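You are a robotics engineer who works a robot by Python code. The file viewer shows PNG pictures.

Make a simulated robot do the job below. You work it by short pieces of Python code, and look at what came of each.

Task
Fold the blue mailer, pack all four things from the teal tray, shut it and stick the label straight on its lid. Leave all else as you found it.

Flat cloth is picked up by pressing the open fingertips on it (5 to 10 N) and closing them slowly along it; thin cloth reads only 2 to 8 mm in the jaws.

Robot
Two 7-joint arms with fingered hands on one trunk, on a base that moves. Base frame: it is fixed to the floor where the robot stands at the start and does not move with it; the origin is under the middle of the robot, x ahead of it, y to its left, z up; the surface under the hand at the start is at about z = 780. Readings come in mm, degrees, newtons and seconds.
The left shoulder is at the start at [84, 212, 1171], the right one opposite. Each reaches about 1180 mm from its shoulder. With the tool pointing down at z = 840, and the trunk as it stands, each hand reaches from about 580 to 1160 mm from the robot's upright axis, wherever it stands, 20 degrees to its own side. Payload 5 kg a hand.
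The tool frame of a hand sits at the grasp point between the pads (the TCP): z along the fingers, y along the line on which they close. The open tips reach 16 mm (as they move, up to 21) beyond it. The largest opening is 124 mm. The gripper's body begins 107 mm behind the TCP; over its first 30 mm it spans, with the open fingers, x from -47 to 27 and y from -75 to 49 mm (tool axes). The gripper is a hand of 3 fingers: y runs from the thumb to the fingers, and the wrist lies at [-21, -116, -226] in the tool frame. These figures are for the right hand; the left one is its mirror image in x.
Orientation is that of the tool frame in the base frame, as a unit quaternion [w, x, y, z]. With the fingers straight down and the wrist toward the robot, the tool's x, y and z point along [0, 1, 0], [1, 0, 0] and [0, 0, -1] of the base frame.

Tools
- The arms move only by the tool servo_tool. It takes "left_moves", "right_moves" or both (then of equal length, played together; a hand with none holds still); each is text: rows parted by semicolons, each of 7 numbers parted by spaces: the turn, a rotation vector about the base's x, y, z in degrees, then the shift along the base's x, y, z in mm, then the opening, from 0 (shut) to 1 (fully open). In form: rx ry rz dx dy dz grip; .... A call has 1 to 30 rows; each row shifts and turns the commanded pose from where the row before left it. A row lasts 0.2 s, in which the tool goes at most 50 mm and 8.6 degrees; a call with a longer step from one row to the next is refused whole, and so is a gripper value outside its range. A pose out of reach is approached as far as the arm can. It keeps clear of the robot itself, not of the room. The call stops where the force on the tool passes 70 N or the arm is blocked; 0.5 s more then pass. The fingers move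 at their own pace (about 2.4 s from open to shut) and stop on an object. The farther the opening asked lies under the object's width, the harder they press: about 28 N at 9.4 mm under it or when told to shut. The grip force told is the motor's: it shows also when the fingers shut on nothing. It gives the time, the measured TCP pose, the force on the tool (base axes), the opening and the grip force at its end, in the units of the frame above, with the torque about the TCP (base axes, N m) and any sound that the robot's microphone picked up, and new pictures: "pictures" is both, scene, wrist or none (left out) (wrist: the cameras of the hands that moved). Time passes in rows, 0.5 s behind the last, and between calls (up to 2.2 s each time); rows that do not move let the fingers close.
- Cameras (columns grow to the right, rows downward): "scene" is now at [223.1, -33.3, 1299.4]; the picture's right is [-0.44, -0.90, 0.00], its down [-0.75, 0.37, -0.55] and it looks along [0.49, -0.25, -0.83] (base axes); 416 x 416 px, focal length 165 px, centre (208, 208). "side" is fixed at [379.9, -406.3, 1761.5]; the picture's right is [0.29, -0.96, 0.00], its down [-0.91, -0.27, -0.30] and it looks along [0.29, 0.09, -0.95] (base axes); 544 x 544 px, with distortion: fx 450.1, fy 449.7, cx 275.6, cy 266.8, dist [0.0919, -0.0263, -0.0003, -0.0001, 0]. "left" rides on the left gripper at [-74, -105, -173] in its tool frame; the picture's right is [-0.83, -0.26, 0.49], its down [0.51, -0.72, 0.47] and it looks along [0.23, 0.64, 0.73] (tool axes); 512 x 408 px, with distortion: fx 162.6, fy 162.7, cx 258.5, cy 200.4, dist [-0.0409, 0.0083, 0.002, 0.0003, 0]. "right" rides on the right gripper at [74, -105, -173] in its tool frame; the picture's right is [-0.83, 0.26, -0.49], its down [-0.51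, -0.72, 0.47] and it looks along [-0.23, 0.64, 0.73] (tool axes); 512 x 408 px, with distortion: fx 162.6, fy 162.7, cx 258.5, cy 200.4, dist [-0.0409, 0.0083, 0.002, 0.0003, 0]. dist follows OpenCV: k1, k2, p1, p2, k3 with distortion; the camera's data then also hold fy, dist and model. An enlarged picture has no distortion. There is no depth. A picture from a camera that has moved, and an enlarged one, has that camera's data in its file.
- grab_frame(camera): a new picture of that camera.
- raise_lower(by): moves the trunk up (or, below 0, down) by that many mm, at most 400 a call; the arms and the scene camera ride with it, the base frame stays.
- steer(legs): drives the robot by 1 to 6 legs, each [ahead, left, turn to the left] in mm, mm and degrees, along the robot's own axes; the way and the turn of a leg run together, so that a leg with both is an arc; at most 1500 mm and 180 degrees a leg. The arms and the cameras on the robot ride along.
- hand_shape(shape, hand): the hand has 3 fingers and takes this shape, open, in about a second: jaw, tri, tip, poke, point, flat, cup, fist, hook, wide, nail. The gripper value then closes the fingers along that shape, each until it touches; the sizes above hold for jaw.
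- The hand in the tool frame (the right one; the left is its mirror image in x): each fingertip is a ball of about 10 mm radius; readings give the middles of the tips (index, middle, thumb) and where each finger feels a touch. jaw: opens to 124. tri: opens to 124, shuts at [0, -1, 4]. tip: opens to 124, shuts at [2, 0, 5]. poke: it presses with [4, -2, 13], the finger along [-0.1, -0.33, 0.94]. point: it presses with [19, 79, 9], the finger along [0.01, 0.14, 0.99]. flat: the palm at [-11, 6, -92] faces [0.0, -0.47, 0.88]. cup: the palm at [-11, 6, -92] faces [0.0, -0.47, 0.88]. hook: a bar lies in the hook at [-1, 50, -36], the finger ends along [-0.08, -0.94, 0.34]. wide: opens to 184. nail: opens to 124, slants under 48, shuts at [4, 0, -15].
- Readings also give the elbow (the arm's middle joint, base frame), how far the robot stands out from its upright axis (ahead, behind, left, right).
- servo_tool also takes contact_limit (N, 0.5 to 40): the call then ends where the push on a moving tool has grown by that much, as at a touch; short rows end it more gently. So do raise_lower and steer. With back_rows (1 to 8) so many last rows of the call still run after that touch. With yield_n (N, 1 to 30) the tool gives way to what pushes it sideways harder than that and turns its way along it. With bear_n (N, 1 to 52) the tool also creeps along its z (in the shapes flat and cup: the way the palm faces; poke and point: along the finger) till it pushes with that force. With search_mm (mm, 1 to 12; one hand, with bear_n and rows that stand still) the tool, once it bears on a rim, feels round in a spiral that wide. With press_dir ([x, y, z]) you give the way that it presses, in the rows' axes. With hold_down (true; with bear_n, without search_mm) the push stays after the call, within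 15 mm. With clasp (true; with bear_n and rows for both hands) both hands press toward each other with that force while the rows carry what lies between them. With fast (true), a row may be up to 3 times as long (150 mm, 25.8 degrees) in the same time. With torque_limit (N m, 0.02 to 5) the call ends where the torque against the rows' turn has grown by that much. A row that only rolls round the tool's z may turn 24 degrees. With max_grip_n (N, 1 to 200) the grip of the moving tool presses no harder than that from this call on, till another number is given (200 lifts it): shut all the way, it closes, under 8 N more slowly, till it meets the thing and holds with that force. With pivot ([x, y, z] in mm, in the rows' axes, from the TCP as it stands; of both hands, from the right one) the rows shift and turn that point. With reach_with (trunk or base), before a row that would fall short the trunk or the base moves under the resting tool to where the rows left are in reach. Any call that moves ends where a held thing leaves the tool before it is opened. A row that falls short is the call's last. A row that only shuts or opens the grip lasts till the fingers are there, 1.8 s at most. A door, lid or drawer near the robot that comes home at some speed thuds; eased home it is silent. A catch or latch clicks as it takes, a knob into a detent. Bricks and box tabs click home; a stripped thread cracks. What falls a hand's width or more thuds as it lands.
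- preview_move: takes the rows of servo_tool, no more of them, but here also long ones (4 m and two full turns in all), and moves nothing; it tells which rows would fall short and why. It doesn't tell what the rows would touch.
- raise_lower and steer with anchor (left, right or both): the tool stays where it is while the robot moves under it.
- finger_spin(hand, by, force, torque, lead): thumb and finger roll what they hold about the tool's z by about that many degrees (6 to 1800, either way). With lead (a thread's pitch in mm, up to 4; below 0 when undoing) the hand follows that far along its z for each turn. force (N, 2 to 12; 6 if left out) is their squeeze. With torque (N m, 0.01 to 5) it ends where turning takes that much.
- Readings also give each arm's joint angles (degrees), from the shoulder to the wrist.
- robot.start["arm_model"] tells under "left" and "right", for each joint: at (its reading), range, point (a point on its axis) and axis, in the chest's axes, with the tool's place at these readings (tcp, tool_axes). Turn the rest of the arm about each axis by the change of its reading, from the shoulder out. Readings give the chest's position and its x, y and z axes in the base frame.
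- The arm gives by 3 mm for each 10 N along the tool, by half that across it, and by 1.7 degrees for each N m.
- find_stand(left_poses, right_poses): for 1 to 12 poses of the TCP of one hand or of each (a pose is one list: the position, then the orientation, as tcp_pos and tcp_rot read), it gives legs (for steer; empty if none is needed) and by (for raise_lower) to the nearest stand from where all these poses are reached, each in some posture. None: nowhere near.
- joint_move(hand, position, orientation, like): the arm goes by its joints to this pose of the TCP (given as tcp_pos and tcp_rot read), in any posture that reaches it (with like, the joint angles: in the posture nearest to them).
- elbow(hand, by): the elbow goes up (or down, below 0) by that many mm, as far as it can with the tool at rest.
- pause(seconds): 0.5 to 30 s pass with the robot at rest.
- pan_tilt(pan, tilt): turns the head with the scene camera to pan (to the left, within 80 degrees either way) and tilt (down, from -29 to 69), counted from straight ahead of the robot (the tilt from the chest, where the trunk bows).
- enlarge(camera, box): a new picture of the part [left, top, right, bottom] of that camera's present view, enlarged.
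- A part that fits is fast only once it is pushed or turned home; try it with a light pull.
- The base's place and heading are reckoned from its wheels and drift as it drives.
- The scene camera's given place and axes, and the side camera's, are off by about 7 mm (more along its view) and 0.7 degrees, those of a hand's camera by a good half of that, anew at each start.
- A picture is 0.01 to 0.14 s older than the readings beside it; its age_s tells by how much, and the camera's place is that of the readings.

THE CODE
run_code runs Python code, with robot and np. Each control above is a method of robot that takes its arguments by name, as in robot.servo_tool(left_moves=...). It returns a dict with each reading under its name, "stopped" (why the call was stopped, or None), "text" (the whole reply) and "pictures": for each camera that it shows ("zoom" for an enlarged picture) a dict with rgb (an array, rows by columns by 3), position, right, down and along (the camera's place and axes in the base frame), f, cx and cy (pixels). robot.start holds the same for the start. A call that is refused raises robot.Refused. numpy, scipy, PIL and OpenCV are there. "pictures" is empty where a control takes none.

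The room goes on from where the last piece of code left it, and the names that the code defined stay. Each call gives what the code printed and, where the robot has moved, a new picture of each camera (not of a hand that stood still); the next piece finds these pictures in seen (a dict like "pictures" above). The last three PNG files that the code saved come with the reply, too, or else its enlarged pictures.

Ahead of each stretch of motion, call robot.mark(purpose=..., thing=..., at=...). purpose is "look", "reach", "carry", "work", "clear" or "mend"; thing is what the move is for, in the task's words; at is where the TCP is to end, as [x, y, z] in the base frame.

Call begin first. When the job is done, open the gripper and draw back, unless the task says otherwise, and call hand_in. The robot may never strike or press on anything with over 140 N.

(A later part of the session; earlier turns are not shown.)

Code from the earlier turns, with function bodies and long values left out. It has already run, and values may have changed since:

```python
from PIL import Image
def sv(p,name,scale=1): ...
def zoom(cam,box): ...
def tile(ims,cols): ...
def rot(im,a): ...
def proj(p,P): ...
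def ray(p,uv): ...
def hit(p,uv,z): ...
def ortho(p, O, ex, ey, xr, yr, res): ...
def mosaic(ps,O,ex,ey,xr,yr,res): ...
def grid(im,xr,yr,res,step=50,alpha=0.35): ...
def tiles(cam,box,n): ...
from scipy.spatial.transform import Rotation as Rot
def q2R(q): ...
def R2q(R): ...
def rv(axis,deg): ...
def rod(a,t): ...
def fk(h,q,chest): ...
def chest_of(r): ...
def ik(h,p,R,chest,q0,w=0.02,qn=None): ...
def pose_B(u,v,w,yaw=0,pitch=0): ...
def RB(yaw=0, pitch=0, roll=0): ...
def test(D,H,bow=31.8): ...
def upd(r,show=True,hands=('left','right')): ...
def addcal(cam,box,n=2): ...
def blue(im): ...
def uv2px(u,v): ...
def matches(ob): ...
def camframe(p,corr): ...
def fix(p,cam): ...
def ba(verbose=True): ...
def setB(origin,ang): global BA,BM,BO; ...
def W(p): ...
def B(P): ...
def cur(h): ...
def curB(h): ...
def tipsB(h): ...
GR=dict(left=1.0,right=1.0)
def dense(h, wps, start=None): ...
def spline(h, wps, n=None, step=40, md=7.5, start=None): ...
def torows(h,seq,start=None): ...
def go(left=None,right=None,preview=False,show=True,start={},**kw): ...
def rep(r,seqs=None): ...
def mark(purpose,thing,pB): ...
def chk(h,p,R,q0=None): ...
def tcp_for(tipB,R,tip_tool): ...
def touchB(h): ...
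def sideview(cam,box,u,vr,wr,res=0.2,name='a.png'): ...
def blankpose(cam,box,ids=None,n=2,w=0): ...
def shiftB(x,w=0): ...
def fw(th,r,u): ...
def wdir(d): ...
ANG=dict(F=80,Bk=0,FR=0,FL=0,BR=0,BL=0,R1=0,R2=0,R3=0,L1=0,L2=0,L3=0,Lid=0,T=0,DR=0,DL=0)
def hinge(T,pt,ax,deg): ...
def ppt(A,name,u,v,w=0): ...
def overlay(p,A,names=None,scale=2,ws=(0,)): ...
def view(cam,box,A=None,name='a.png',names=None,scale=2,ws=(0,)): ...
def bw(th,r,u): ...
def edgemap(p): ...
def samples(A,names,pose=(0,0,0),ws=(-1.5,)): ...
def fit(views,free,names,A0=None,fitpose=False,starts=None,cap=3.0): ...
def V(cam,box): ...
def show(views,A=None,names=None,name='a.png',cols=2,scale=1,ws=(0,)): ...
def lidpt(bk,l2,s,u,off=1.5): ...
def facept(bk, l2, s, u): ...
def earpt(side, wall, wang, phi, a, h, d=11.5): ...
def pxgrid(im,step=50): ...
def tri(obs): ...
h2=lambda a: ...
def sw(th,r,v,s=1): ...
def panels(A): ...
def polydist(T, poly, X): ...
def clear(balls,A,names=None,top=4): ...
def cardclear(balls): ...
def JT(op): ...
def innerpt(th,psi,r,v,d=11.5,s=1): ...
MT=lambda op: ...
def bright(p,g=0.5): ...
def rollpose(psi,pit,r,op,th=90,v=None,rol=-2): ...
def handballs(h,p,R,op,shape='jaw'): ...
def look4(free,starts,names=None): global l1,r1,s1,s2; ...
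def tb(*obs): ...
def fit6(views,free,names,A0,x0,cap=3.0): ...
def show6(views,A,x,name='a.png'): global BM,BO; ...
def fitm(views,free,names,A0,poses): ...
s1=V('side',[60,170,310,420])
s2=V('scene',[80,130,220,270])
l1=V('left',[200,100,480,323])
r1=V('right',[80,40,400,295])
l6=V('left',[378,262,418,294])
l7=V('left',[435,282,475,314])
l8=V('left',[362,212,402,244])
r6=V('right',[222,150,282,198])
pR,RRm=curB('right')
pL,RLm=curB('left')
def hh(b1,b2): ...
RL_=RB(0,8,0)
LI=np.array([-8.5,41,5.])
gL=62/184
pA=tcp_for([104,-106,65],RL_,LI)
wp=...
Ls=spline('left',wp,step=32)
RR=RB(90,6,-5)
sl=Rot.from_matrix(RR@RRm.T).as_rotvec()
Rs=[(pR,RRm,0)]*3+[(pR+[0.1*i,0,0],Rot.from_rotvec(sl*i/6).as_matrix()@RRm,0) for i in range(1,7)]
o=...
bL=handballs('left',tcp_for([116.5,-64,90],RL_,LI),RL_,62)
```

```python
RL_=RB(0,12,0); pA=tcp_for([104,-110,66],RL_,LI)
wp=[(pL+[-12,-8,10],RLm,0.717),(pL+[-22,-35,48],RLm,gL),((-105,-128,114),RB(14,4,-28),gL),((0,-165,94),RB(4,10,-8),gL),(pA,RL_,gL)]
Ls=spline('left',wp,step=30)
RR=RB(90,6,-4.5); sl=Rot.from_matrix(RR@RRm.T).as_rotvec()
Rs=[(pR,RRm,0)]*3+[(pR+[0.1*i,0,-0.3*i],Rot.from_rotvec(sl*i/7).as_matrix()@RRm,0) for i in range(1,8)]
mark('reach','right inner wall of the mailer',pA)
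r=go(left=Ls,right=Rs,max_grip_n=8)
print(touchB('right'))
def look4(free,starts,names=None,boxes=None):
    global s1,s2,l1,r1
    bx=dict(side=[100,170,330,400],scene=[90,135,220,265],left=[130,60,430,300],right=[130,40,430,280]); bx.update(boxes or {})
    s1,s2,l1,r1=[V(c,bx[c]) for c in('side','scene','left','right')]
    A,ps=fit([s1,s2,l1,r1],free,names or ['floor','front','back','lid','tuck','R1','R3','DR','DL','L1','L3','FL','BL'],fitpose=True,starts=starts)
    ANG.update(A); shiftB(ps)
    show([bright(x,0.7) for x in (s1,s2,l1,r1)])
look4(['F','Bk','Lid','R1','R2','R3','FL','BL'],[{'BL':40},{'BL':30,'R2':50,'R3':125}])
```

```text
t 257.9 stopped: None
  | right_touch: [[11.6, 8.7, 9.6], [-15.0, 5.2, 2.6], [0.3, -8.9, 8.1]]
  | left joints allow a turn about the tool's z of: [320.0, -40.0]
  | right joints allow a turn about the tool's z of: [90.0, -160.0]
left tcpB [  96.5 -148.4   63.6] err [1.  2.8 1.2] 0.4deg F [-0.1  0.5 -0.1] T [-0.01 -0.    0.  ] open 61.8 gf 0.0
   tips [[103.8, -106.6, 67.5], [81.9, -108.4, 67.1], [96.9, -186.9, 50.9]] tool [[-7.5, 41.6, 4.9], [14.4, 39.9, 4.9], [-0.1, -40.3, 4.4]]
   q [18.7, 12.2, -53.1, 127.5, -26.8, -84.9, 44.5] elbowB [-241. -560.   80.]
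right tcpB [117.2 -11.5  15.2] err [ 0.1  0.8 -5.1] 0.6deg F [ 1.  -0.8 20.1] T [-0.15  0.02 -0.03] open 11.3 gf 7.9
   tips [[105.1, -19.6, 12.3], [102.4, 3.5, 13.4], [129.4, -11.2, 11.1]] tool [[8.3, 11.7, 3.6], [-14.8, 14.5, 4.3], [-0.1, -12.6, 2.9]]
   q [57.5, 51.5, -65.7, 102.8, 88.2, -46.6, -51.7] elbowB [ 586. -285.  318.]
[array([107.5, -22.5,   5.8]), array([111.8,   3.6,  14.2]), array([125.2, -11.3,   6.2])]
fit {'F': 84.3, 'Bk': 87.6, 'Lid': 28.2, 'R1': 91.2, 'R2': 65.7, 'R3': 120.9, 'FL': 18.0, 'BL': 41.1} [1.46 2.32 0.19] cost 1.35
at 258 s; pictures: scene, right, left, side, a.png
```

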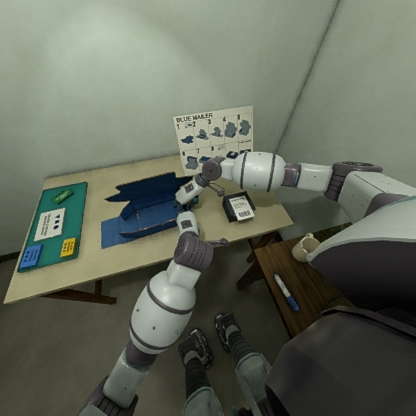

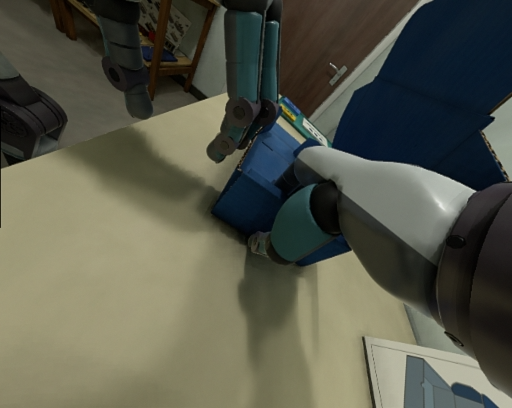

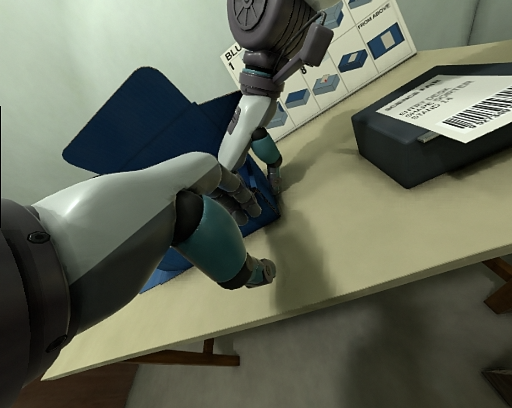

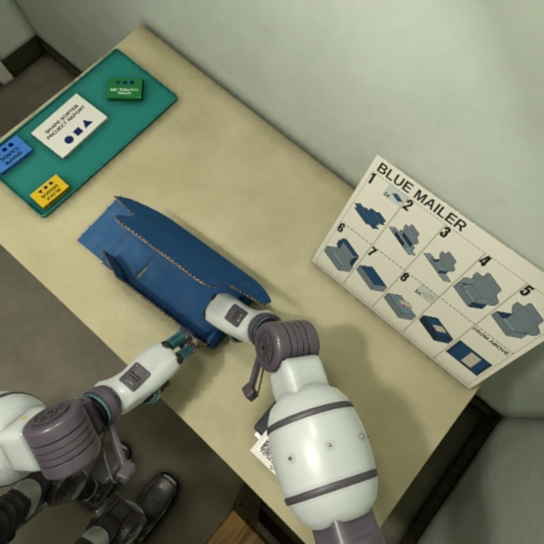

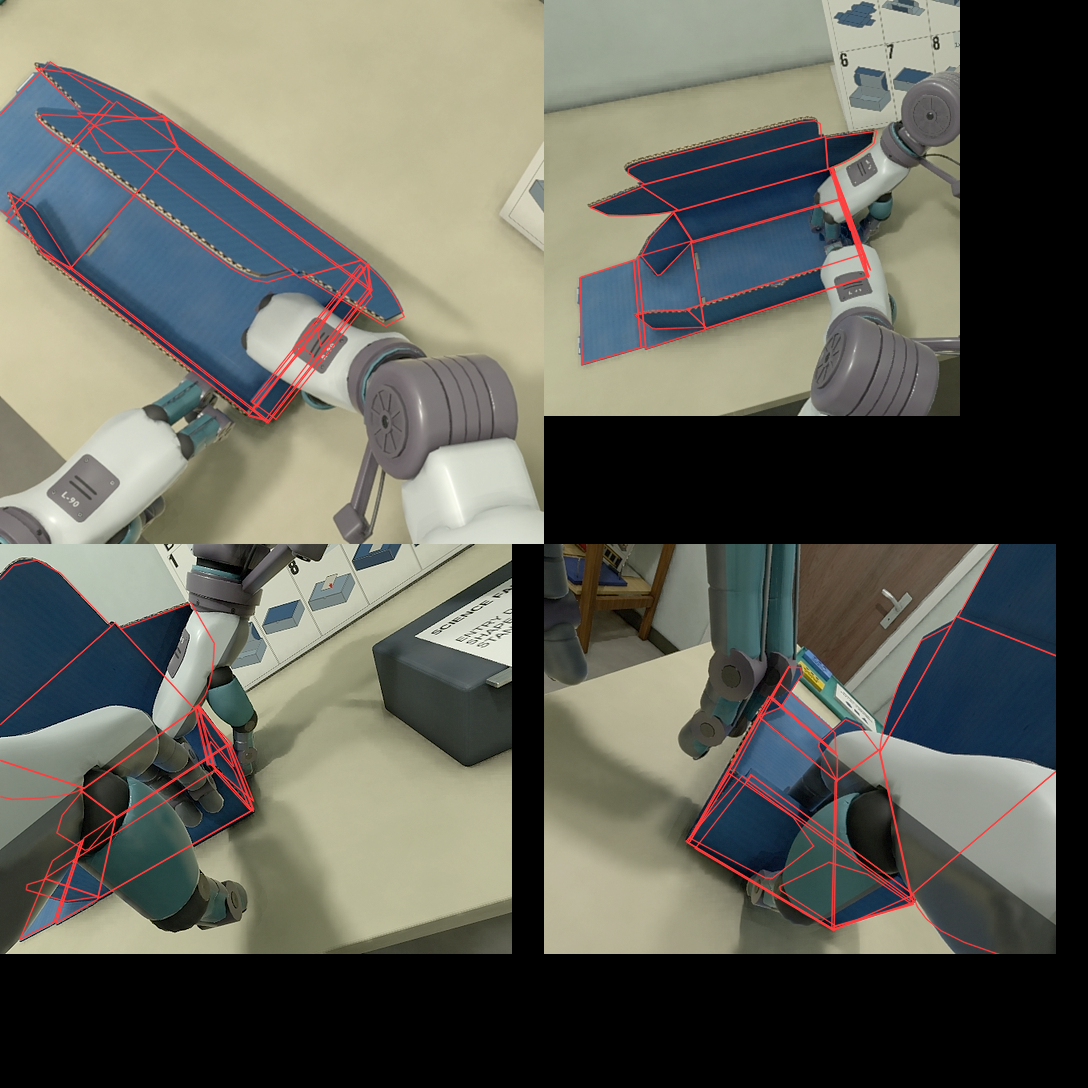

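```python
LI=np.array([-7.5,41.6,4.9])
p1=tcp_for([103,-99,66],RL_,LI); p2=tcp_for([103,-88.5,66],RL_,LI)
mark('work','front wall of the mailer',p2)
r=go(left=dense('left',[(p1,RL_,gL,5),(p2,RL_,gL,3.5)]),contact_limit=9,max_grip_n=200)
print(touchB('left'))
r6=V('right',[222,150,282,198]); Image.fromarray(bright(r6,0.5)['rgb']).save('b.png')
```

```text
t 259.6 stopped: stopped in row 6 (left hand): the force on the tool changed by as much as was asked; the commanded pose now lies on the row's line, as far along as the tool got
  | left_touch: [-, [16.0, 63.5, -0.9], -]
  | right_touch: [[7.9, 5.5, 2.8], [-16.3, 5.3, 3.8], [-0.7, -5.3, 3.9]]
  | left joints allow a turn about the tool's z of: [310.0, -40.0]
  | stopped in row 6 (left hand): the force on the tool changed by as much as was asked; the commanded pose now lies on the row's line, as far along as the tool got
left tcpB [  95.8 -137.    61.7] err [ 0.3 -6.8 -0.4] 0.4deg F [-0.6 -4.4  1.2] T [0.08 0.04 0.15] open 61.7 gf 0.1
   tips [[103.4, -95.3, 65.9], [81.5, -95.9, 65.4], [95.5, -177.0, 48.6]] tool [[-7.5, 41.6, 4.9], [14.4, 40.9, 5.2], [0.2, -41.9, 4.2]]
   q [19.6, 11.8, -52.3, 126.5, -26.0, -84.0, 44.0] elbowB [-241. -554.   80.]
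[array([ 80. , -75.1,  76.2])]
at 260 s; pictures: scene, left, side, b.png
```

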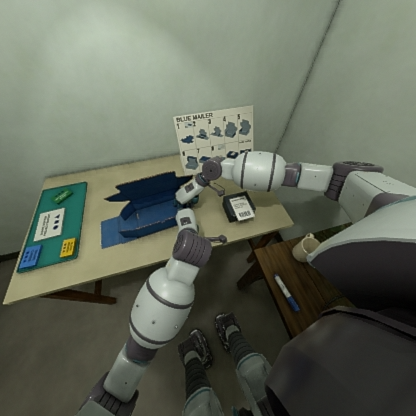

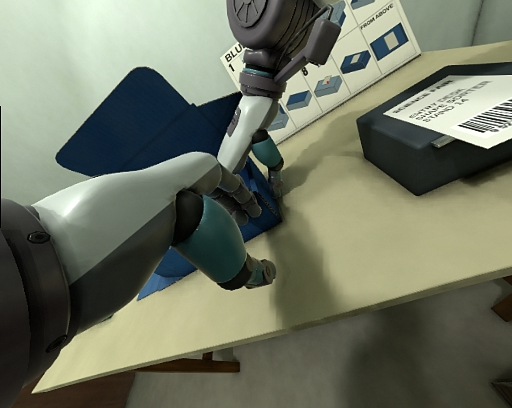

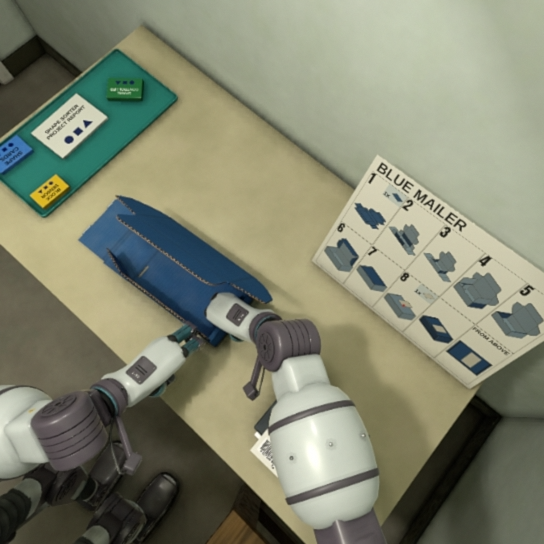

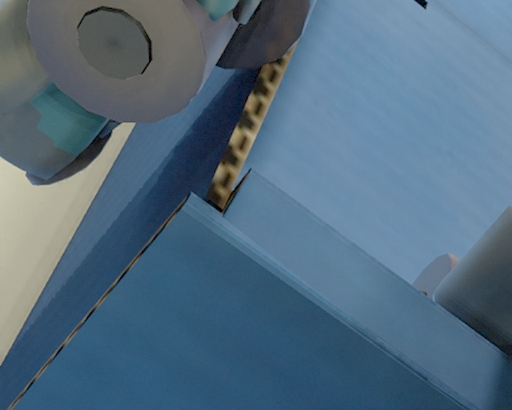

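```python
pL,_=curB('left')
p1=tcp_for([106,-100,80],RL_,LI); p2=tcp_for([114,-90,101],RL_,LI); p3=tcp_for([116.5,-68,100],RL_,LI); p4=tcp_for([116.5,-68,95],RL_,LI)
mark('reach','right inner wall of the mailer',p4)
r=go(left=spline('left',[(pL+[0,-4,3],RL_,gL),(p1,RL_,gL),(p2,RL_,gL),(p3,RL_,gL),(p4,RL_,gL)],step=10),show=False); print(r['stopped'],touchB('left'))
mark('work','right inner wall of the mailer',p4-[0,0,4])
r=go(left=[(curB('left')[0],curB('left')[1],gL)]*9,bear_n=36,press_dir=[0,0,-1])
print(r['text'].split('head pan')[1]); print(touchB('left'),touchB('right')); rep(r,('right',))
r6=V('right',[222,140,302,204]); Image.fromarray(bright(r6,0.5)['rgb']).save('b.png')
```

```text
None [array([ 95.6, -44.7, 119.7])]
t 263.4 stopped: None
  | left_mean force: [-4.82, 3.26, 24.3]
  | left_touch: [[-4.1, 44.2, 15.2], -, -]
  | right_mean force: [4.79, -2.09, 2.95]
  | right_touch: [[11.2, 8.9, 10.5], [-15.8, 5.4, 3.4], [-0.7, -4.9, 3.8]]
  | left joints allow a turn about the tool's z of: [300.0, -90.0]
  | heard: click, click
left tcpB [ 108.3 -110.1   81.8] err [-0.5 -0.4 -8.8] 3.6deg F [-3.1 -8.6 35.5] T [ 1.68 -0.15  0.14] open 62.4 gf 0.0
   tips [[116.3, -67.9, 87.4], [92.3, -69.0, 87.7], [108.2, -149.4, 66.7]] tool [[-8.0, 42.2, 5.8], [16.0, 41.3, 5.0], [0.2, -41.9, 4.2]]
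   q [21.8, 9.3, -51.9, 124.6, -27.1, -82.9, 43.5] elbowB [-221. -532.   82.]
, tilt: [-26.4, 56.5]
heard: click, click
[array([112.4, -63.5,  78.8])] [array([106.8, -22.7,   5.6]), array([111.4,   3.6,  14.2]), array([121.4, -11.5,  11.7])]
t 263.4 stopped: None
  | left_mean force: [-4.82, 3.26, 24.3]
  | left_touch: [[-4.1, 44.2, 15.2], -, -]
  | right_mean force: [4.79, -2.09, 2.95]
  | right_touch: [[11.2, 8.9, 10.5], [-15.8, 5.4, 3.4], [-0.7, -4.9, 3.8]]
  | left joints allow a turn about the tool's z of: [300.0, -90.0]
  | heard: click, click
right tcpB [116.9 -12.4  15.9]  F [0.8 6.6 2.9] T [-0.04  0.08 -0.04] open 8.5 gf 8.2
   tips [[104.4, -20.5, 12.1], [103.2, 2.4, 14.2], [129.0, -11.3, 12.0]] tool [[8.5, 12.0, 4.5], [-14.4, 13.6, 4.2], [-1.0, -12.4, 2.7]]
   q [57.4, 51.5, -65.5, 102.7, 88.1, -46.4, -51.8] elbowB [ 580. -290.  315.]
at 263 s; pictures: scene, left, side, b.png
```

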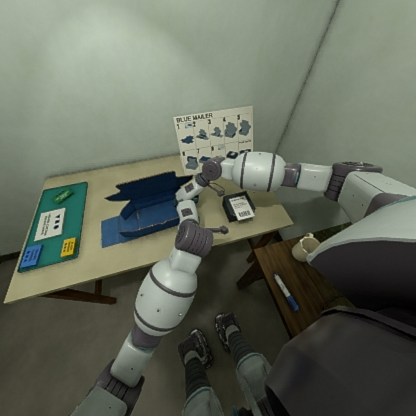

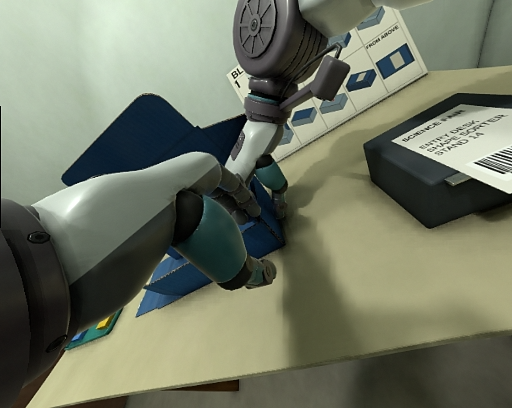

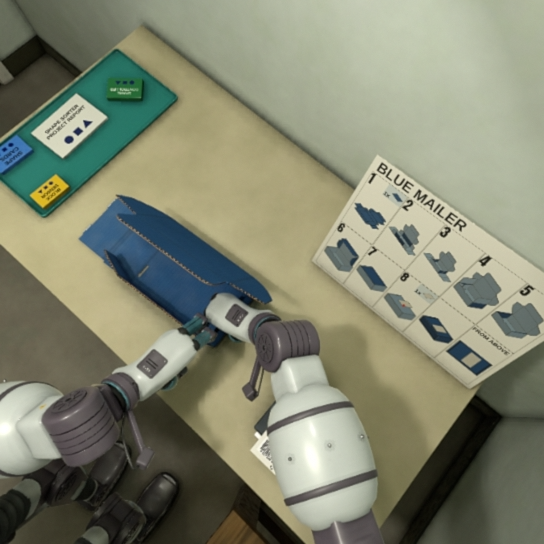

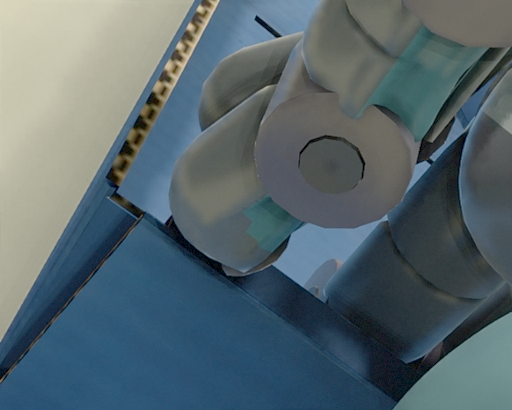

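```python
pL,RLm=curB('left'); pR,RRm=curB('right')
Rb=RB(0,24,0)
st={'left':(pL+[0,1.5,-12],RB(0,12,0))}
pE=np.array([20,-95,158.])
Ls=spline('left',[(pL+[0,-3,16],RB(0,12,0),gL),((85,-122,125),RB(0,16,0),gL),(pE,Rb,gL)],step=24,start=st['left'])
mark('clear','right inner wall of the mailer',pE)
r=go(left=Ls,right=[(pR,RRm,0)],start=st,max_grip_n=200)
ANG.update(R2=90,R3=90,R1=90)
look4(['F','Bk','Lid','FL','BL'],[{'F':85,'Bk':85}],boxes=dict(side=[60,170,310,420],scene=[80,135,220,275],left=[130,100,430,340]))
l6=V('left',[300,150,440,290]); Image.fromarray(bright(l6,0.5)['rgb']).resize((1024,820)).save('b.png')
```

```text
t 265.8 stopped: None
  | right_touch: [[7.1, 5.3, 6.2], [-16.0, 4.4, 3.0], [-0.8, -4.9, 2.9]]
  | left joints allow a turn about the tool's z of: [320.0, -100.0]
  | right joints allow a turn about the tool's z of: [120.0, -150.0]
left tcpB [ 19.6 -96.3 153.1] err [-0.4 -1.3 -4.9] 0.5deg F [-0.3 -0.6  0.6] T [ 0.01 -0.02 -0.03] open 61.6 gf 0.0
   tips [[26.8, -57.4, 164.3], [3.7, -56.5, 165.1], [19.3, -133.1, 132.5]] tool [[-7.1, 40.2, 5.3], [16.0, 41.3, 5.0], [0.2, -41.9, 4.2]]
   q [22.1, 18.3, -46.3, 135.5, -24.5, -80.7, 41.4] elbowB [-299. -538.   92.]
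right tcpB [116.8 -12.2  15.6] err [-0.1  0.2 -0.3] 0.3deg F [0.1 0.3 2.5] T [-0.05  0.03  0.03] open 6.3 gf 27.8
   tips [[105.5, -17.6, 12.4], [104.4, 2.8, 14.6], [129.6, -11.5, 11.4]] tool [[5.7, 10.9, 4.0], [-14.8, 12.3, 3.3], [-0.6, -13.1, 2.9]]
   q [57.5, 51.6, -65.5, 102.9, 88.2, -46.6, -51.7] elbowB [ 584. -289.  315.]
fit {'F': 87.2, 'Bk': 86.0, 'Lid': 29.7, 'FL': 21.6, 'BL': 43.1} [-3.2   1.54  0.12] cost 1.27
at 266 s; pictures: scene, left, side, a.png, b.png
```

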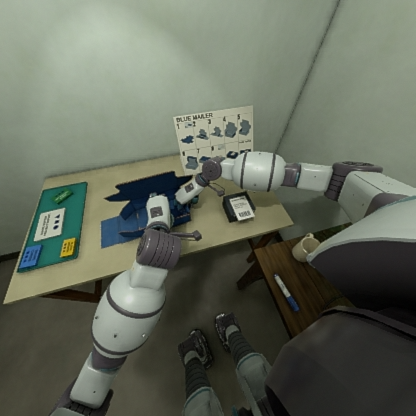

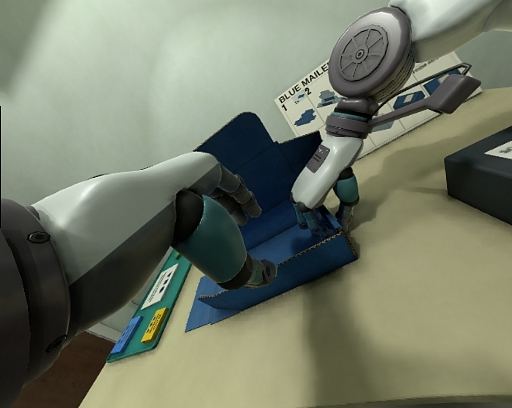

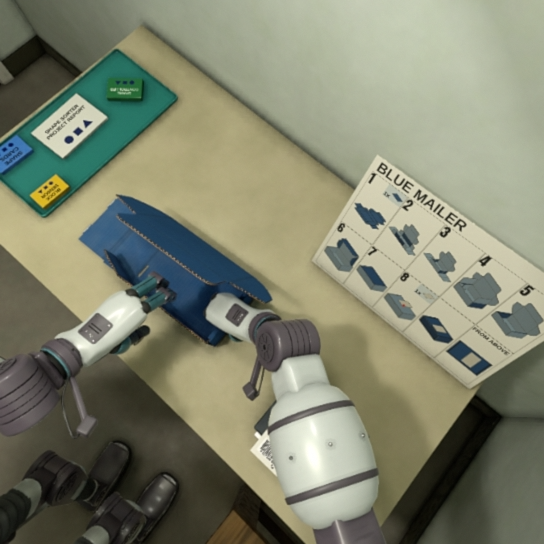

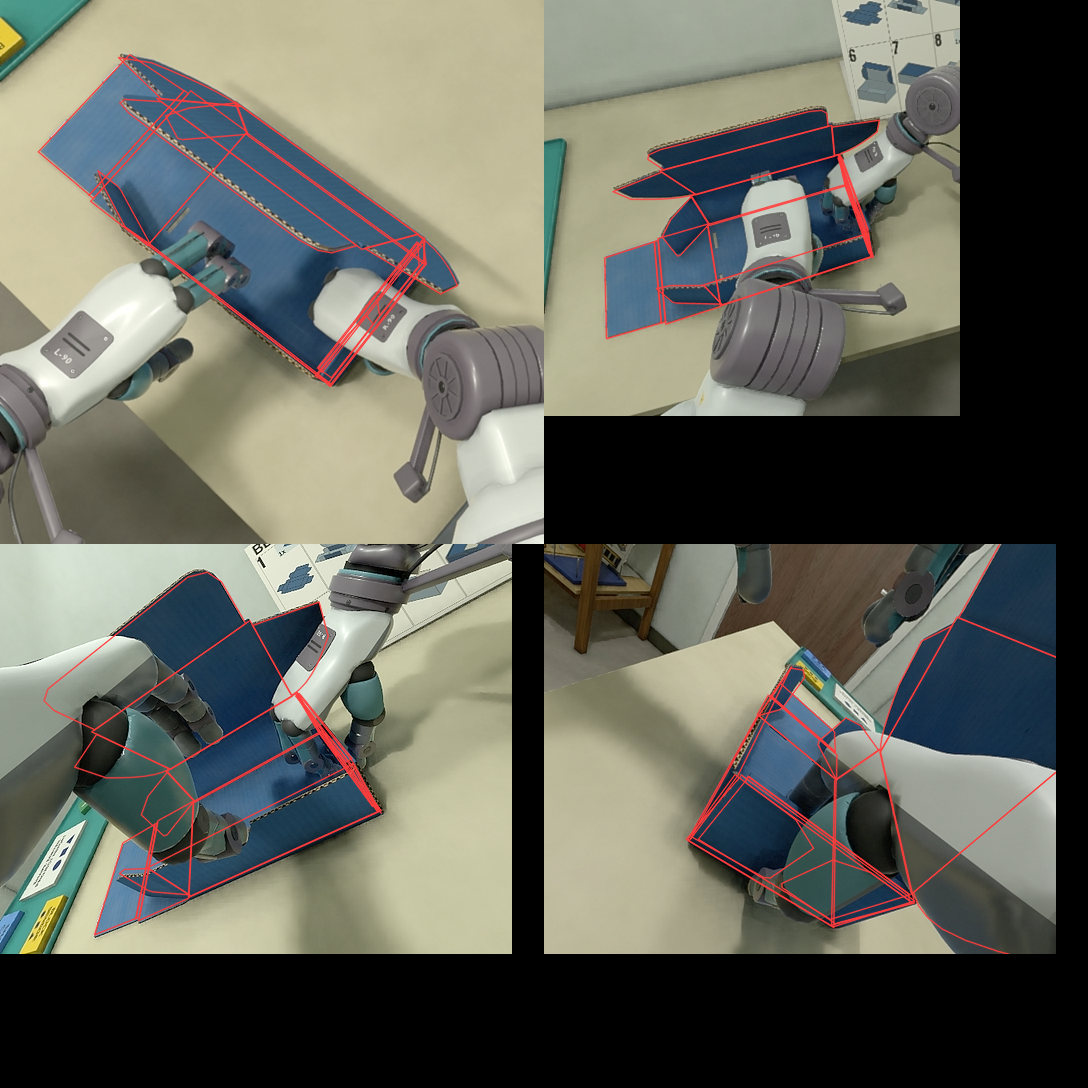

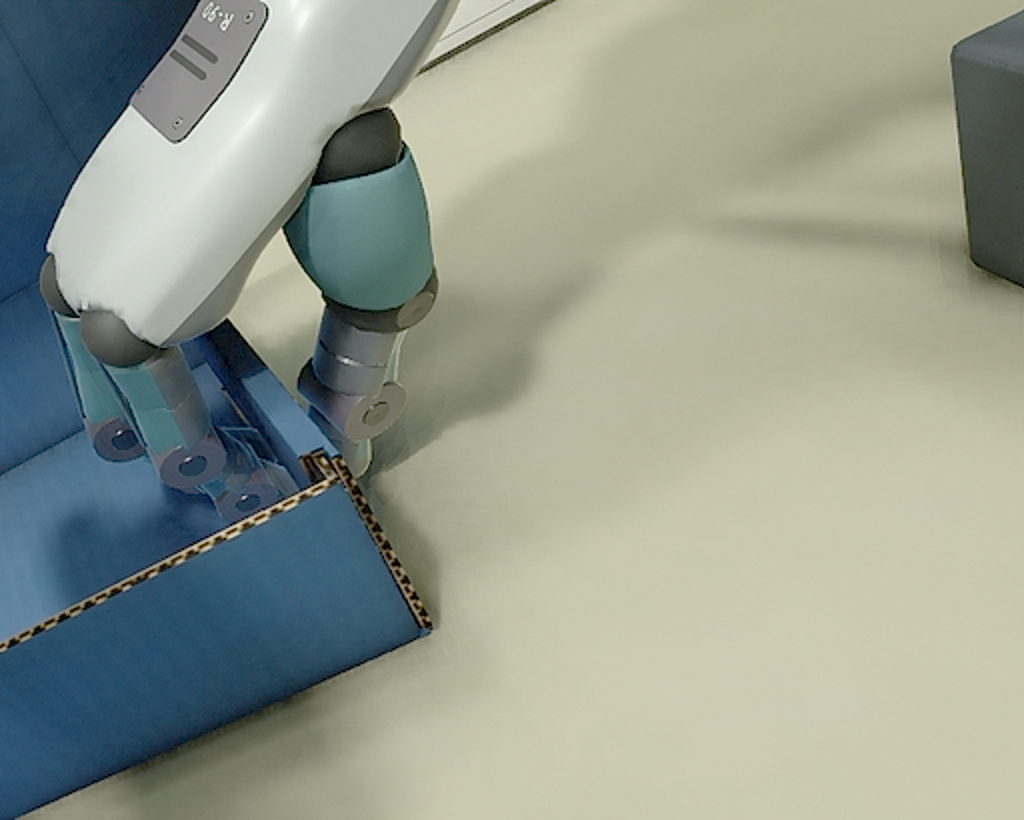

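```python
def _hb(h,p,R,op,shape='jaw'):
    t=op/2+10; k=(t-60); mx=1 if h=='right' else -1; L=[]
    def chain(name,pts,n=4):
        for (a,ra),(b,rb) in zip(pts[:-1],pts[1:]):
            for s in np.linspace(0,1,n): L.append((name,np.array(a)*(1-s)+np.array(b)*s,ra*(1-s)+rb*s))
    zt=5 if (shape=='jaw' or op>75) else -7-7*min(1,max(0,(57-op)/12))
    xi=8 if shape=='jaw' else 1
    yp=60+(0.4*k if k<0 else 0.7*k); yd=t+11*min(1,max(0,-k/19))
    def fing(x0,x1): return [((x0,40,-92),13),(((x0+x1)/2,yp,-32+min(0,zt)*0.3),13),((x1,yd,zt-9),11),((x1,t,zt),10)]
    chain('index',fing(10,xi))
    if shape=='jaw': chain('middle',fing(-15,-15.5))
    else: chain('middle',[((-15,40,-92),13),((-14,28,-40),12),((-12.6,-4,-56),10)])
    chain('thumb',[((0,-42,-112),15),((0,-45-0.25*k,-85),22),((0,-54-0.5*k,-55),17),((0,-63-0.8*k,-16+min(0,zt)*0.5),13),((0,-t-1,min(3,zt-2)),10)])
    for x in(-15,8): chain('palm',[((x,24,-106),22),((x-3,-50,-148),26)],5)
    chain('wrist',[((-12,-62,-170),38),((-21,-116,-226),52)],3)
    L.append(('cam',np.array([74,-105,-173]),22))
    return [(n,p+R@(c*np.array([mx,1,1])),r) for n,c,r in L]
pR,RRm=curB('right')
mark('work','right side wall of the mailer (hold)',pR)
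r=go(right=[(pR,RRm,0)]*3,bear_n=18,press_dir=[0,0,-1],hold_down=True)
LD=np.array([4,52,-4.])
def lidball(al,s,u,bk=85):
    a=np.radians(al); h=np.array([u,77+77.5*np.cos(np.radians(bk)),-1.5+77.5*np.sin(np.radians(bk))])
    return h+s*np.array([0,np.cos(a),np.sin(a)])+13*np.array([0,-np.sin(a),np.cos(a)])
wp=[]
for al,pit in[(124,34),(114,34),(100,32),(86,30),(72,27),(60,24)]:
    R=RB(0,pit,0); wp.append((tcp_for(lidball(al,108,-8),R,LD),R,gL))
Ls=spline('left',wp[:1],step=25); Ls+=spline('left',wp[1:],step=10,start=Ls[-1])
for (p,R,g),al in zip(wp,(116,114,100,86,72,60)):
    A=dict(ANG); A['Lid']=al-85; A['Bk']=85; b=handballs('left',p,R,62); print(p.round(),clear(b,A,None,3),hh(b,handballs('right',pR,RRm,8))[0])
go(left=Ls,preview=True)
```

```text
t 267.0 stopped: None
  | left_mean force: [0.09, -0.16, 0.11]
  | right_mean force: [-0.77, -1.18, 15.4]
  | right_touch: [[9.7, 7.8, 9.7], [-14.6, 4.7, 3.1], [0.1, -4.2, 4.2]]
  | right joints allow a turn about the tool's z of: [120.0, -150.0]
right tcpB [119.3 -13.2  15.9] err [-0.7  0.8  0.3] 0.6deg F [ 2.4  1.3 19.5] T [-0.11  0.25 -0.16] open 6.4 gf 28.4
   tips [[108.2, -20.7, 12.4], [106.9, 1.9, 15.1], [132.1, -12.2, 11.9]] tool [[7.9, 10.6, 4.2], [-14.8, 12.3, 3.3], [-0.9, -13.2, 2.6]]
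   q [57.2, 51.5, -65.2, 102.6, 88.6, -46.3, -52.3] elbowB [ 586. -294.  314.]
[ -4. -28. 126.] [(15.4, 'lid', 'index', 7), (15.4, 'lid', 'middle', 19), (19.0, 'front', 'thumb', 38)] (69.7, 'index', 'middle')
[ -4. -13. 137.] [(0.5, 'lid', 'index', 7), (0.5, 'lid', 'middle', 19), (7.8, 'tuck', 'index', 3)] (71.7, 'thumb', 'index')
[ -4.  10. 149.] [(0.5, 'lid', 'index', 7), (0.5, 'lid', 'middle', 19), (13.3, 'tuck', 'index', 3)] (71.1, 'thumb', 'index')
[ -4.  35. 155.] [(0.5, 'lid', 'index', 7), (0.5, 'lid', 'middle', 19), (19.1, 'tuck', 'index', 3)] (72.7, 'thumb', 'middle')
[ -4.  60. 155.] [(0.5, 'lid', 'index', 7), (0.5, 'lid', 'middle', 19), (24.4, 'tuck', 'index', 3)] (75.6, 'thumb', 'middle')
[ -4.  81. 151.] [(0.5, 'lid', 'index', 7), (0.5, 'lid', 'middle', 19), (27.4, 'tuck', 'index', 5)] (80.0, 'thumb', 'middle')
16 rows; every row is in reach
left fingertips at the last pose, as now bent (base frame): [[695.0, -206.0, 946.0], [703.0, -184.0, 946.0], [626.0, -173.0, 913.0]]
at 267 s; pictures: scene, side
```

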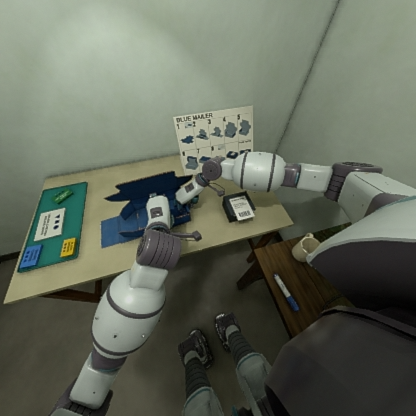

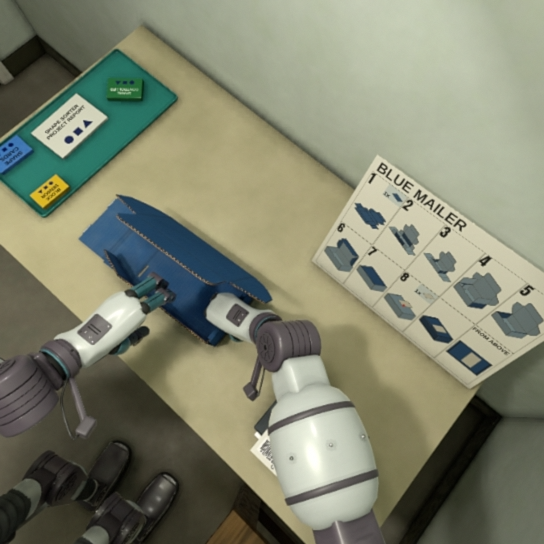

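```python
mark('work','lid of the mailer',Ls[-1][0])
r=go(left=Ls); rep(r,('right',))
RE=RB(-90,14,16); pE=np.array([-232,22,92.])
wp=[((-8,42,155),RB(-3,24,0),gL),((-45,-5,152),RB(-22,22,3),gL),((-140,0,135),RB(-60,18,10),0.6),(pE,RE,0.68)]
Ls=spline('left',wp,step=30)
A=dict(ANG); A['Lid']=10; A['Bk']=85
print([clear(handballs('left',p,R,100),A,top=1)[0][:3] for p,R,g in Ls])
print(clear(handballs('left',pE,RE,124,'nail'),A,top=3))
mark('reach','back left ear of the mailer',pE)
r=go(left=Ls)
r=robot.hand_shape(shape='nail',hand='left'); upd(r,False); GR['left']=1.0; rep(r,('left',))
look4(['F','Bk','Lid','FL','BL'],[{'Lid':8},{'Lid':-5},{'Lid':18}],boxes=dict(side=[60,170,310,420],scene=[80,135,220,275],left=[100,60,420,315]))
```

```text
t 270.7 stopped: None
  | left_touch: [-, [14.9, 48.0, 13.5], -]
  | right_touch: [[11.2, 7.7, 8.8], [-15.2, 4.4, 2.9], [-0.3, -3.9, 3.8]]
  | left joints allow a turn about the tool's z of: [280.0, -110.0]
left tcpB [ -4.  81. 152.] err [0.  0.4 1.1] 0.4deg F [-0.5 -0.8  1.2] T [0.06 0.01 0.02] open 62.0 gf 0.0
   tips [[4.9, 120.2, 163.8], [-19.4, 121.2, 165.4], [-4.3, 44.5, 131.0]] tool [[-8.7, 40.6, 5.3], [15.6, 42.1, 4.2], [0.2, -41.9, 4.2]]
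   q [37.4, 16.5, -40.0, 115.4, -10.8, -71.3, 40.7] elbowB [-295. -415.  127.]
t 270.7 stopped: None
  | left_touch: [-, [14.9, 48.0, 13.5], -]
  | right_touch: [[11.2, 7.7, 8.8], [-15.2, 4.4, 2.9], [-0.3, -3.9, 3.8]]
  | left joints allow a turn about the tool's z of: [280.0, -110.0]
right tcpB [119.3 -13.2  15.9]  F [ 1.5  2.9 17.4] T [-0.13  0.23 -0.14] open 6.1 gf 28.1
   tips [[108.1, -20.6, 12.4], [107.0, 2.0, 15.1], [132.1, -12.3, 11.9]] tool [[7.9, 10.6, 4.2], [-14.8, 12.3, 3.3], [-0.9, -13.2, 2.6]]
   q [57.1, 51.5, -65.2, 102.5, 88.6, -46.2, -52.2] elbowB [ 586. -294.  314.]
[(-10.4, 'tuck', 'middle'), (-12.9, 'lid', 'middle'), (0.9, 'lid', 'middle'), (10.1, 'lid', 'middle'), (11.5, 'lid', 'middle'), (13.4, 'lid', 'middle'), (16.0, 'lid', 'middle'), (19.1, 'lid', 'middle'), (22.9, 'lid', 'middle'), (26.2, 'DL', 'middle'), (28.4, 'DL', 'middle'), (29.9, 'DL', 'middle'), (28.4, 'BL', 'middle')]
[(30.0, 'BL', 'index', 11), (47.2, 'DL', 'index', 11), (51.3, 'DL', 'middle', 15)]
t 274.4 stopped: None
  | right_touch: [[10.9, 7.2, 8.6], [-15.4, 5.0, 2.4], [0.0, -3.5, 4.4]]
  | left joints allow a turn about the tool's z of: [130.0, -40.0]
left tcpB [-232.7   24.    92.8] err [-0.7  2.   0.8] 0.3deg F [-0.6  0.7 -0.2] T [ 0.    0.02 -0.01] open 126.1 gf 0.1
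   tips [[-162.1, 17.1, 104.7], [-163.3, 41.2, 111.4], [-303.7, 24.9, 73.5]] tool [[-8.3, 71.4, 3.5], [16.7, 71.9, 3.7], [0.5, -73.5, 1.7]]
   q [56.8, 55.4, -54.1, 94.3, 111.5, -53.6, -86.4] elbowB [-560. -428.  340.]
t 275.3 stopped: None
  | right_touch: [[11.0, 8.2, 8.5], [-15.1, 5.5, 2.5], [0.0, -4.0, 4.2]]
left tcpB [-232.7   24.    93. ]  F [-0.   1.2  0.3] T [-0.03  0.03  0.03] open 117.0 gf 0.1
   tips [[-163.5, 24.9, 107.5], [-248.1, 21.9, 142.7], [-302.7, 23.6, 73.2]] tool [[0.0, 70.7, 2.9], [12.5, -2.8, -50.4], [-0.9, -72.7, 2.0]]
   q [56.8, 55.4, -54.1, 94.4, 111.4, -53.6, -86.4] elbowB [-562. -425.  343.]
fit {'F': 87.0, 'Bk': 84.4, 'Lid': -2.6, 'FL': 20.9, 'BL': 40.9} [ 0.47  0.37 -0.12] cost 1.16
at 278 s; pictures: scene, left, side, a.png
```

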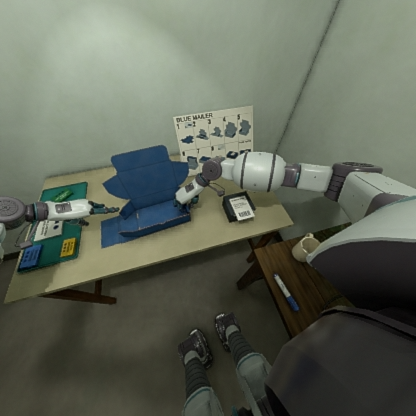

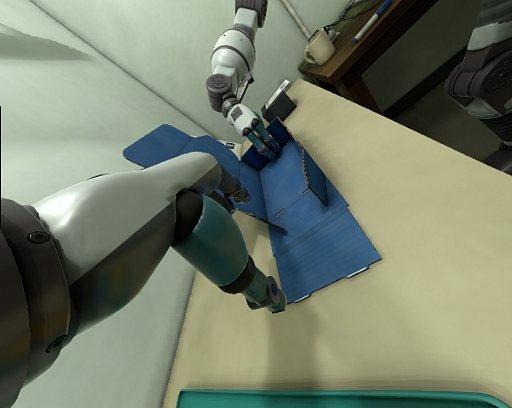

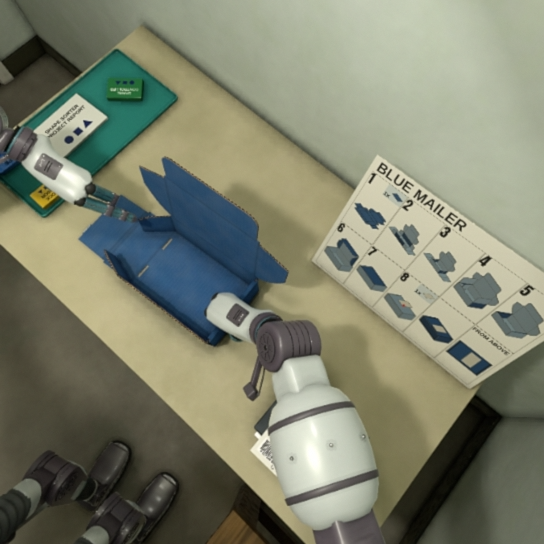

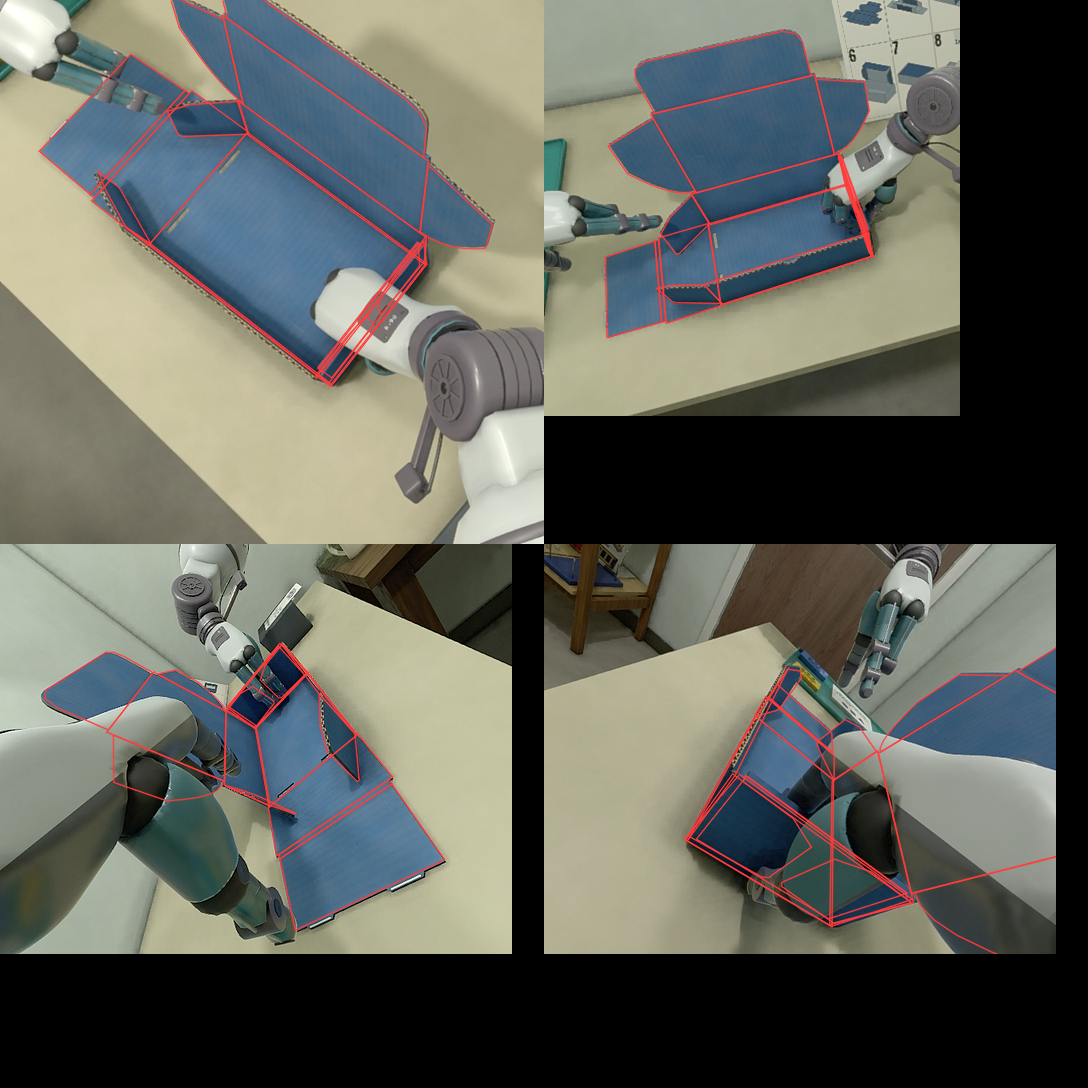

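```python
IXL=np.array([-0.5,52.5,4.5]); g7=0.7
def earpose(wall,wang,phi,d,R,a=52,h=47): return (tcp_for(earpt(-1,wall,wang,phi,a,h,d),R,IXL),R,g7)
RBk=RB(-90,14,14); RFr=RB(-90,14,-5)
bk=83.5; fr=84.5
app=spline('left',[(tcp_for(earpt(-1,1,bk,41,56,78,26),RBk,IXL),RBk,g7),earpose(1,bk,41,21,RBk)],step=14)
phis=list(np.linspace(41,170,15)); 
fold=[earpose(1,bk,f,11.5,RBk) for f in phis]; fold+=[fold[-1]]
back=[earpose(1,bk,f,12,RBk) for f in np.linspace(170,84,8)[1:]]
A=dict(ANG)
for i,(p,R,g) in enumerate(app): print('app',p.round(),clear(handballs('left',p,R,max(87,124-10*i),'nail'),A,top=2))
for f,(p,R,g) in list(zip(phis,fold))[::2]:
    A['BL']=f; print(round(f),p.round(),clear(handballs('left',p,R,87,'nail'),A,top=4))
A['BL']=88
tr=spline('left',[(tcp_for([-175,5,47],RB(-90,14,6),IXL),RB(-90,14,6),g7),(tcp_for([-207,-50,47],RFr,IXL),RFr,g7),(tcp_for([-197,-79,47],RFr,IXL),RFr,g7),earpose(-1,fr,21,17,RFr)],step=20,start=back[-1])
for p,R,g in tr: print('tr',p.round(),clear(handballs('left',p,R,87,'nail'),A,top=2))
ph2=list(np.linspace(21,170,17)); fold2=[earpose(-1,fr,f,11.5,RFr) for f in ph2]; fold2+=[fold2[-1]]
for f,(p,R,g) in list(zip(ph2,fold2))[::2]:
    A['FL']=f; print(round(f),p.round(),clear(handballs('left',p,R,87,'nail'),A,top=4))
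go(left=(app+fold)[:30],preview=True)
```

```text
app [-233.   42.   89.] [(20.0, 'BL', 'index', 11), (35.1, 'DL', 'index', 11)]
app [-232.   57.   83.] [(13.3, 'BL', 'index', 11), (23.1, 'DL', 'index', 11)]
app [-230.   66.   76.] [(12.2, 'BL', 'index', 11), (19.4, 'DL', 'index', 7)]
app [-229.   68.   67.] [(12.3, 'BL', 'index', 10), (22.5, 'DL', 'index', 6)]
app [-226.   67.   54.] [(8.6, 'BL', 'index', 7), (27.3, 'DL', 'index', 5)]
app [-223.   64.   39.] [(0.4, 'BL', 'index', 5), (12.9, 'L3', 'thumb', 35)]
41 [-217.   56.   40.] [(-7.5, 'BL', 'index', 6), (13.7, 'L3', 'thumb', 35), (30.3, 'BL', 'middle', 15), (35.4, 'DL', 'middle', 13)]
59 [-206.   43.   41.] [(-5.8, 'BL', 'index', 6), (15.2, 'L3', 'thumb', 35), (34.3, 'BL', 'middle', 15), (39.3, 'L1', 'index', 11)]
78 [-192.   34.   42.] [(-4.2, 'BL', 'index', 7), (16.3, 'L3', 'thumb', 35), (36.0, 'BL', 'middle', 15), (36.4, 'L2', 'thumb', 35)]
96 [-176.   29.   43.] [(-3.3, 'BL', 'index', 7), (16.8, 'L3', 'thumb', 35), (24.7, 'L2', 'thumb', 35), (28.7, 'L1', 'thumb', 35)]
115 [-159.   30.   43.] [(-2.3, 'BL', 'index', 7), (16.7, 'L3', 'thumb', 35), (17.3, 'L2', 'thumb', 35), (19.0, 'L1', 'thumb', 35)]
133 [-143.   36.   42.] [(-1.1, 'BL', 'index', 7), (16.0, 'L1', 'thumb', 35), (16.4, 'L2', 'thumb', 35), (17.9, 'L3', 'thumb', 35)]
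152 [-130.   47.   41.] [(-0.9, 'BL', 'index', 11), (14.8, 'L1', 'thumb', 35), (17.4, 'BL', 'middle', 15), (20.1, 'L2', 'thumb', 35)]
170 [-121.   61.   39.] [(-0.6, 'BL', 'index', 11), (7.1, 'lid', 'middle', 15), (7.9, 'BL', 'middle', 15), (8.0, 'DL', 'middle', 15)]
tr [-204.   23.   40.] [(14.5, 'L3', 'thumb', 35), (17.1, 'BL', 'index', 7)]
tr [-219.   12.   39.] [(12.9, 'L3', 'thumb', 35), (31.8, 'BL', 'index', 7)]
tr [-232.   -0.   39.] [(12.7, 'L3', 'thumb', 35), (36.7, 'L1', 'index', 11)]
tr [-245.  -15.   39.] [(17.0, 'L3', 'thumb', 35), (24.2, 'FL', 'index', 6)]
tr [-255.  -32.   39.] [(13.5, 'FL', 'index', 7), (23.6, 'L3', 'thumb', 35)]
tr [-259.  -49.   39.] [(7.0, 'FL', 'index', 7), (26.8, 'L3', 'thumb', 35)]
tr [-255.  -70.   39.] [(9.8, 'FL', 'index', 7), (23.7, 'L3', 'thumb', 35)]
tr [-245.  -78.   38.] [(12.2, 'FL', 'index', 7), (18.3, 'L3', 'thumb', 35)]
tr [-225.  -78.   37.] [(4.7, 'FL', 'index', 7), (12.2, 'L3', 'thumb', 35)]
21 [-223.  -73.   38.] [(-0.7, 'FL', 'index', 7), (11.7, 'L3', 'thumb', 35), (16.0, 'FL', 'middle', 15), (35.8, 'L1', 'index', 11)]
40 [-217.  -56.   39.] [(-1.6, 'FL', 'index', 7), (13.1, 'L3', 'thumb', 35), (21.3, 'FL', 'middle', 15), (37.4, 'L1', 'index', 11)]
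58 [-207.  -43.   41.] [(-2.5, 'FL', 'index', 7), (14.5, 'L3', 'thumb', 35), (27.6, 'FL', 'middle', 15), (38.0, 'front', 'index', 7)]
77 [-193.  -33.   41.] [(-3.2, 'FL', 'index', 7), (15.4, 'L3', 'thumb', 35), (33.6, 'FL', 'middle', 15), (34.7, 'BL', 'index', 7)]
96 [-176.  -28.   42.] [(-3.7, 'FL', 'index', 7), (15.9, 'L3', 'thumb', 35), (24.4, 'L2', 'thumb', 35), (26.5, 'BL', 'index', 7)]
114 [-159.  -29.   42.] [(-3.9, 'FL', 'index', 7), (15.8, 'L3', 'thumb', 35), (16.5, 'L2', 'thumb', 35), (18.3, 'L1', 'thumb', 35)]
133 [-143.  -35.   41.] [(-3.8, 'FL', 'index', 7), (15.2, 'L1', 'thumb', 35), (15.5, 'L2', 'thumb', 35), (17.1, 'L3', 'thumb', 35)]
151 [-130.  -46.   40.] [(-3.4, 'FL', 'index', 7), (14.2, 'L1', 'thumb', 35), (19.4, 'front', 'index', 5), (19.5, 'L2', 'thumb', 35)]
170 [-121.  -60.   39.] [(-3.3, 'FL', 'index', 6), (4.8, 'front', 'index', 5), (12.8, 'L1', 'thumb', 35), (22.8, 'FL', 'middle', 15)]
22 rows; every row is in reach
left fingertips at the last pose, as now bent (base frame): [[657.0, -135.0, 834.0], [686.0, -52.0, 876.0], [704.0, -4.0, 801.0]]
at 280 s; pictures: scene, side
```

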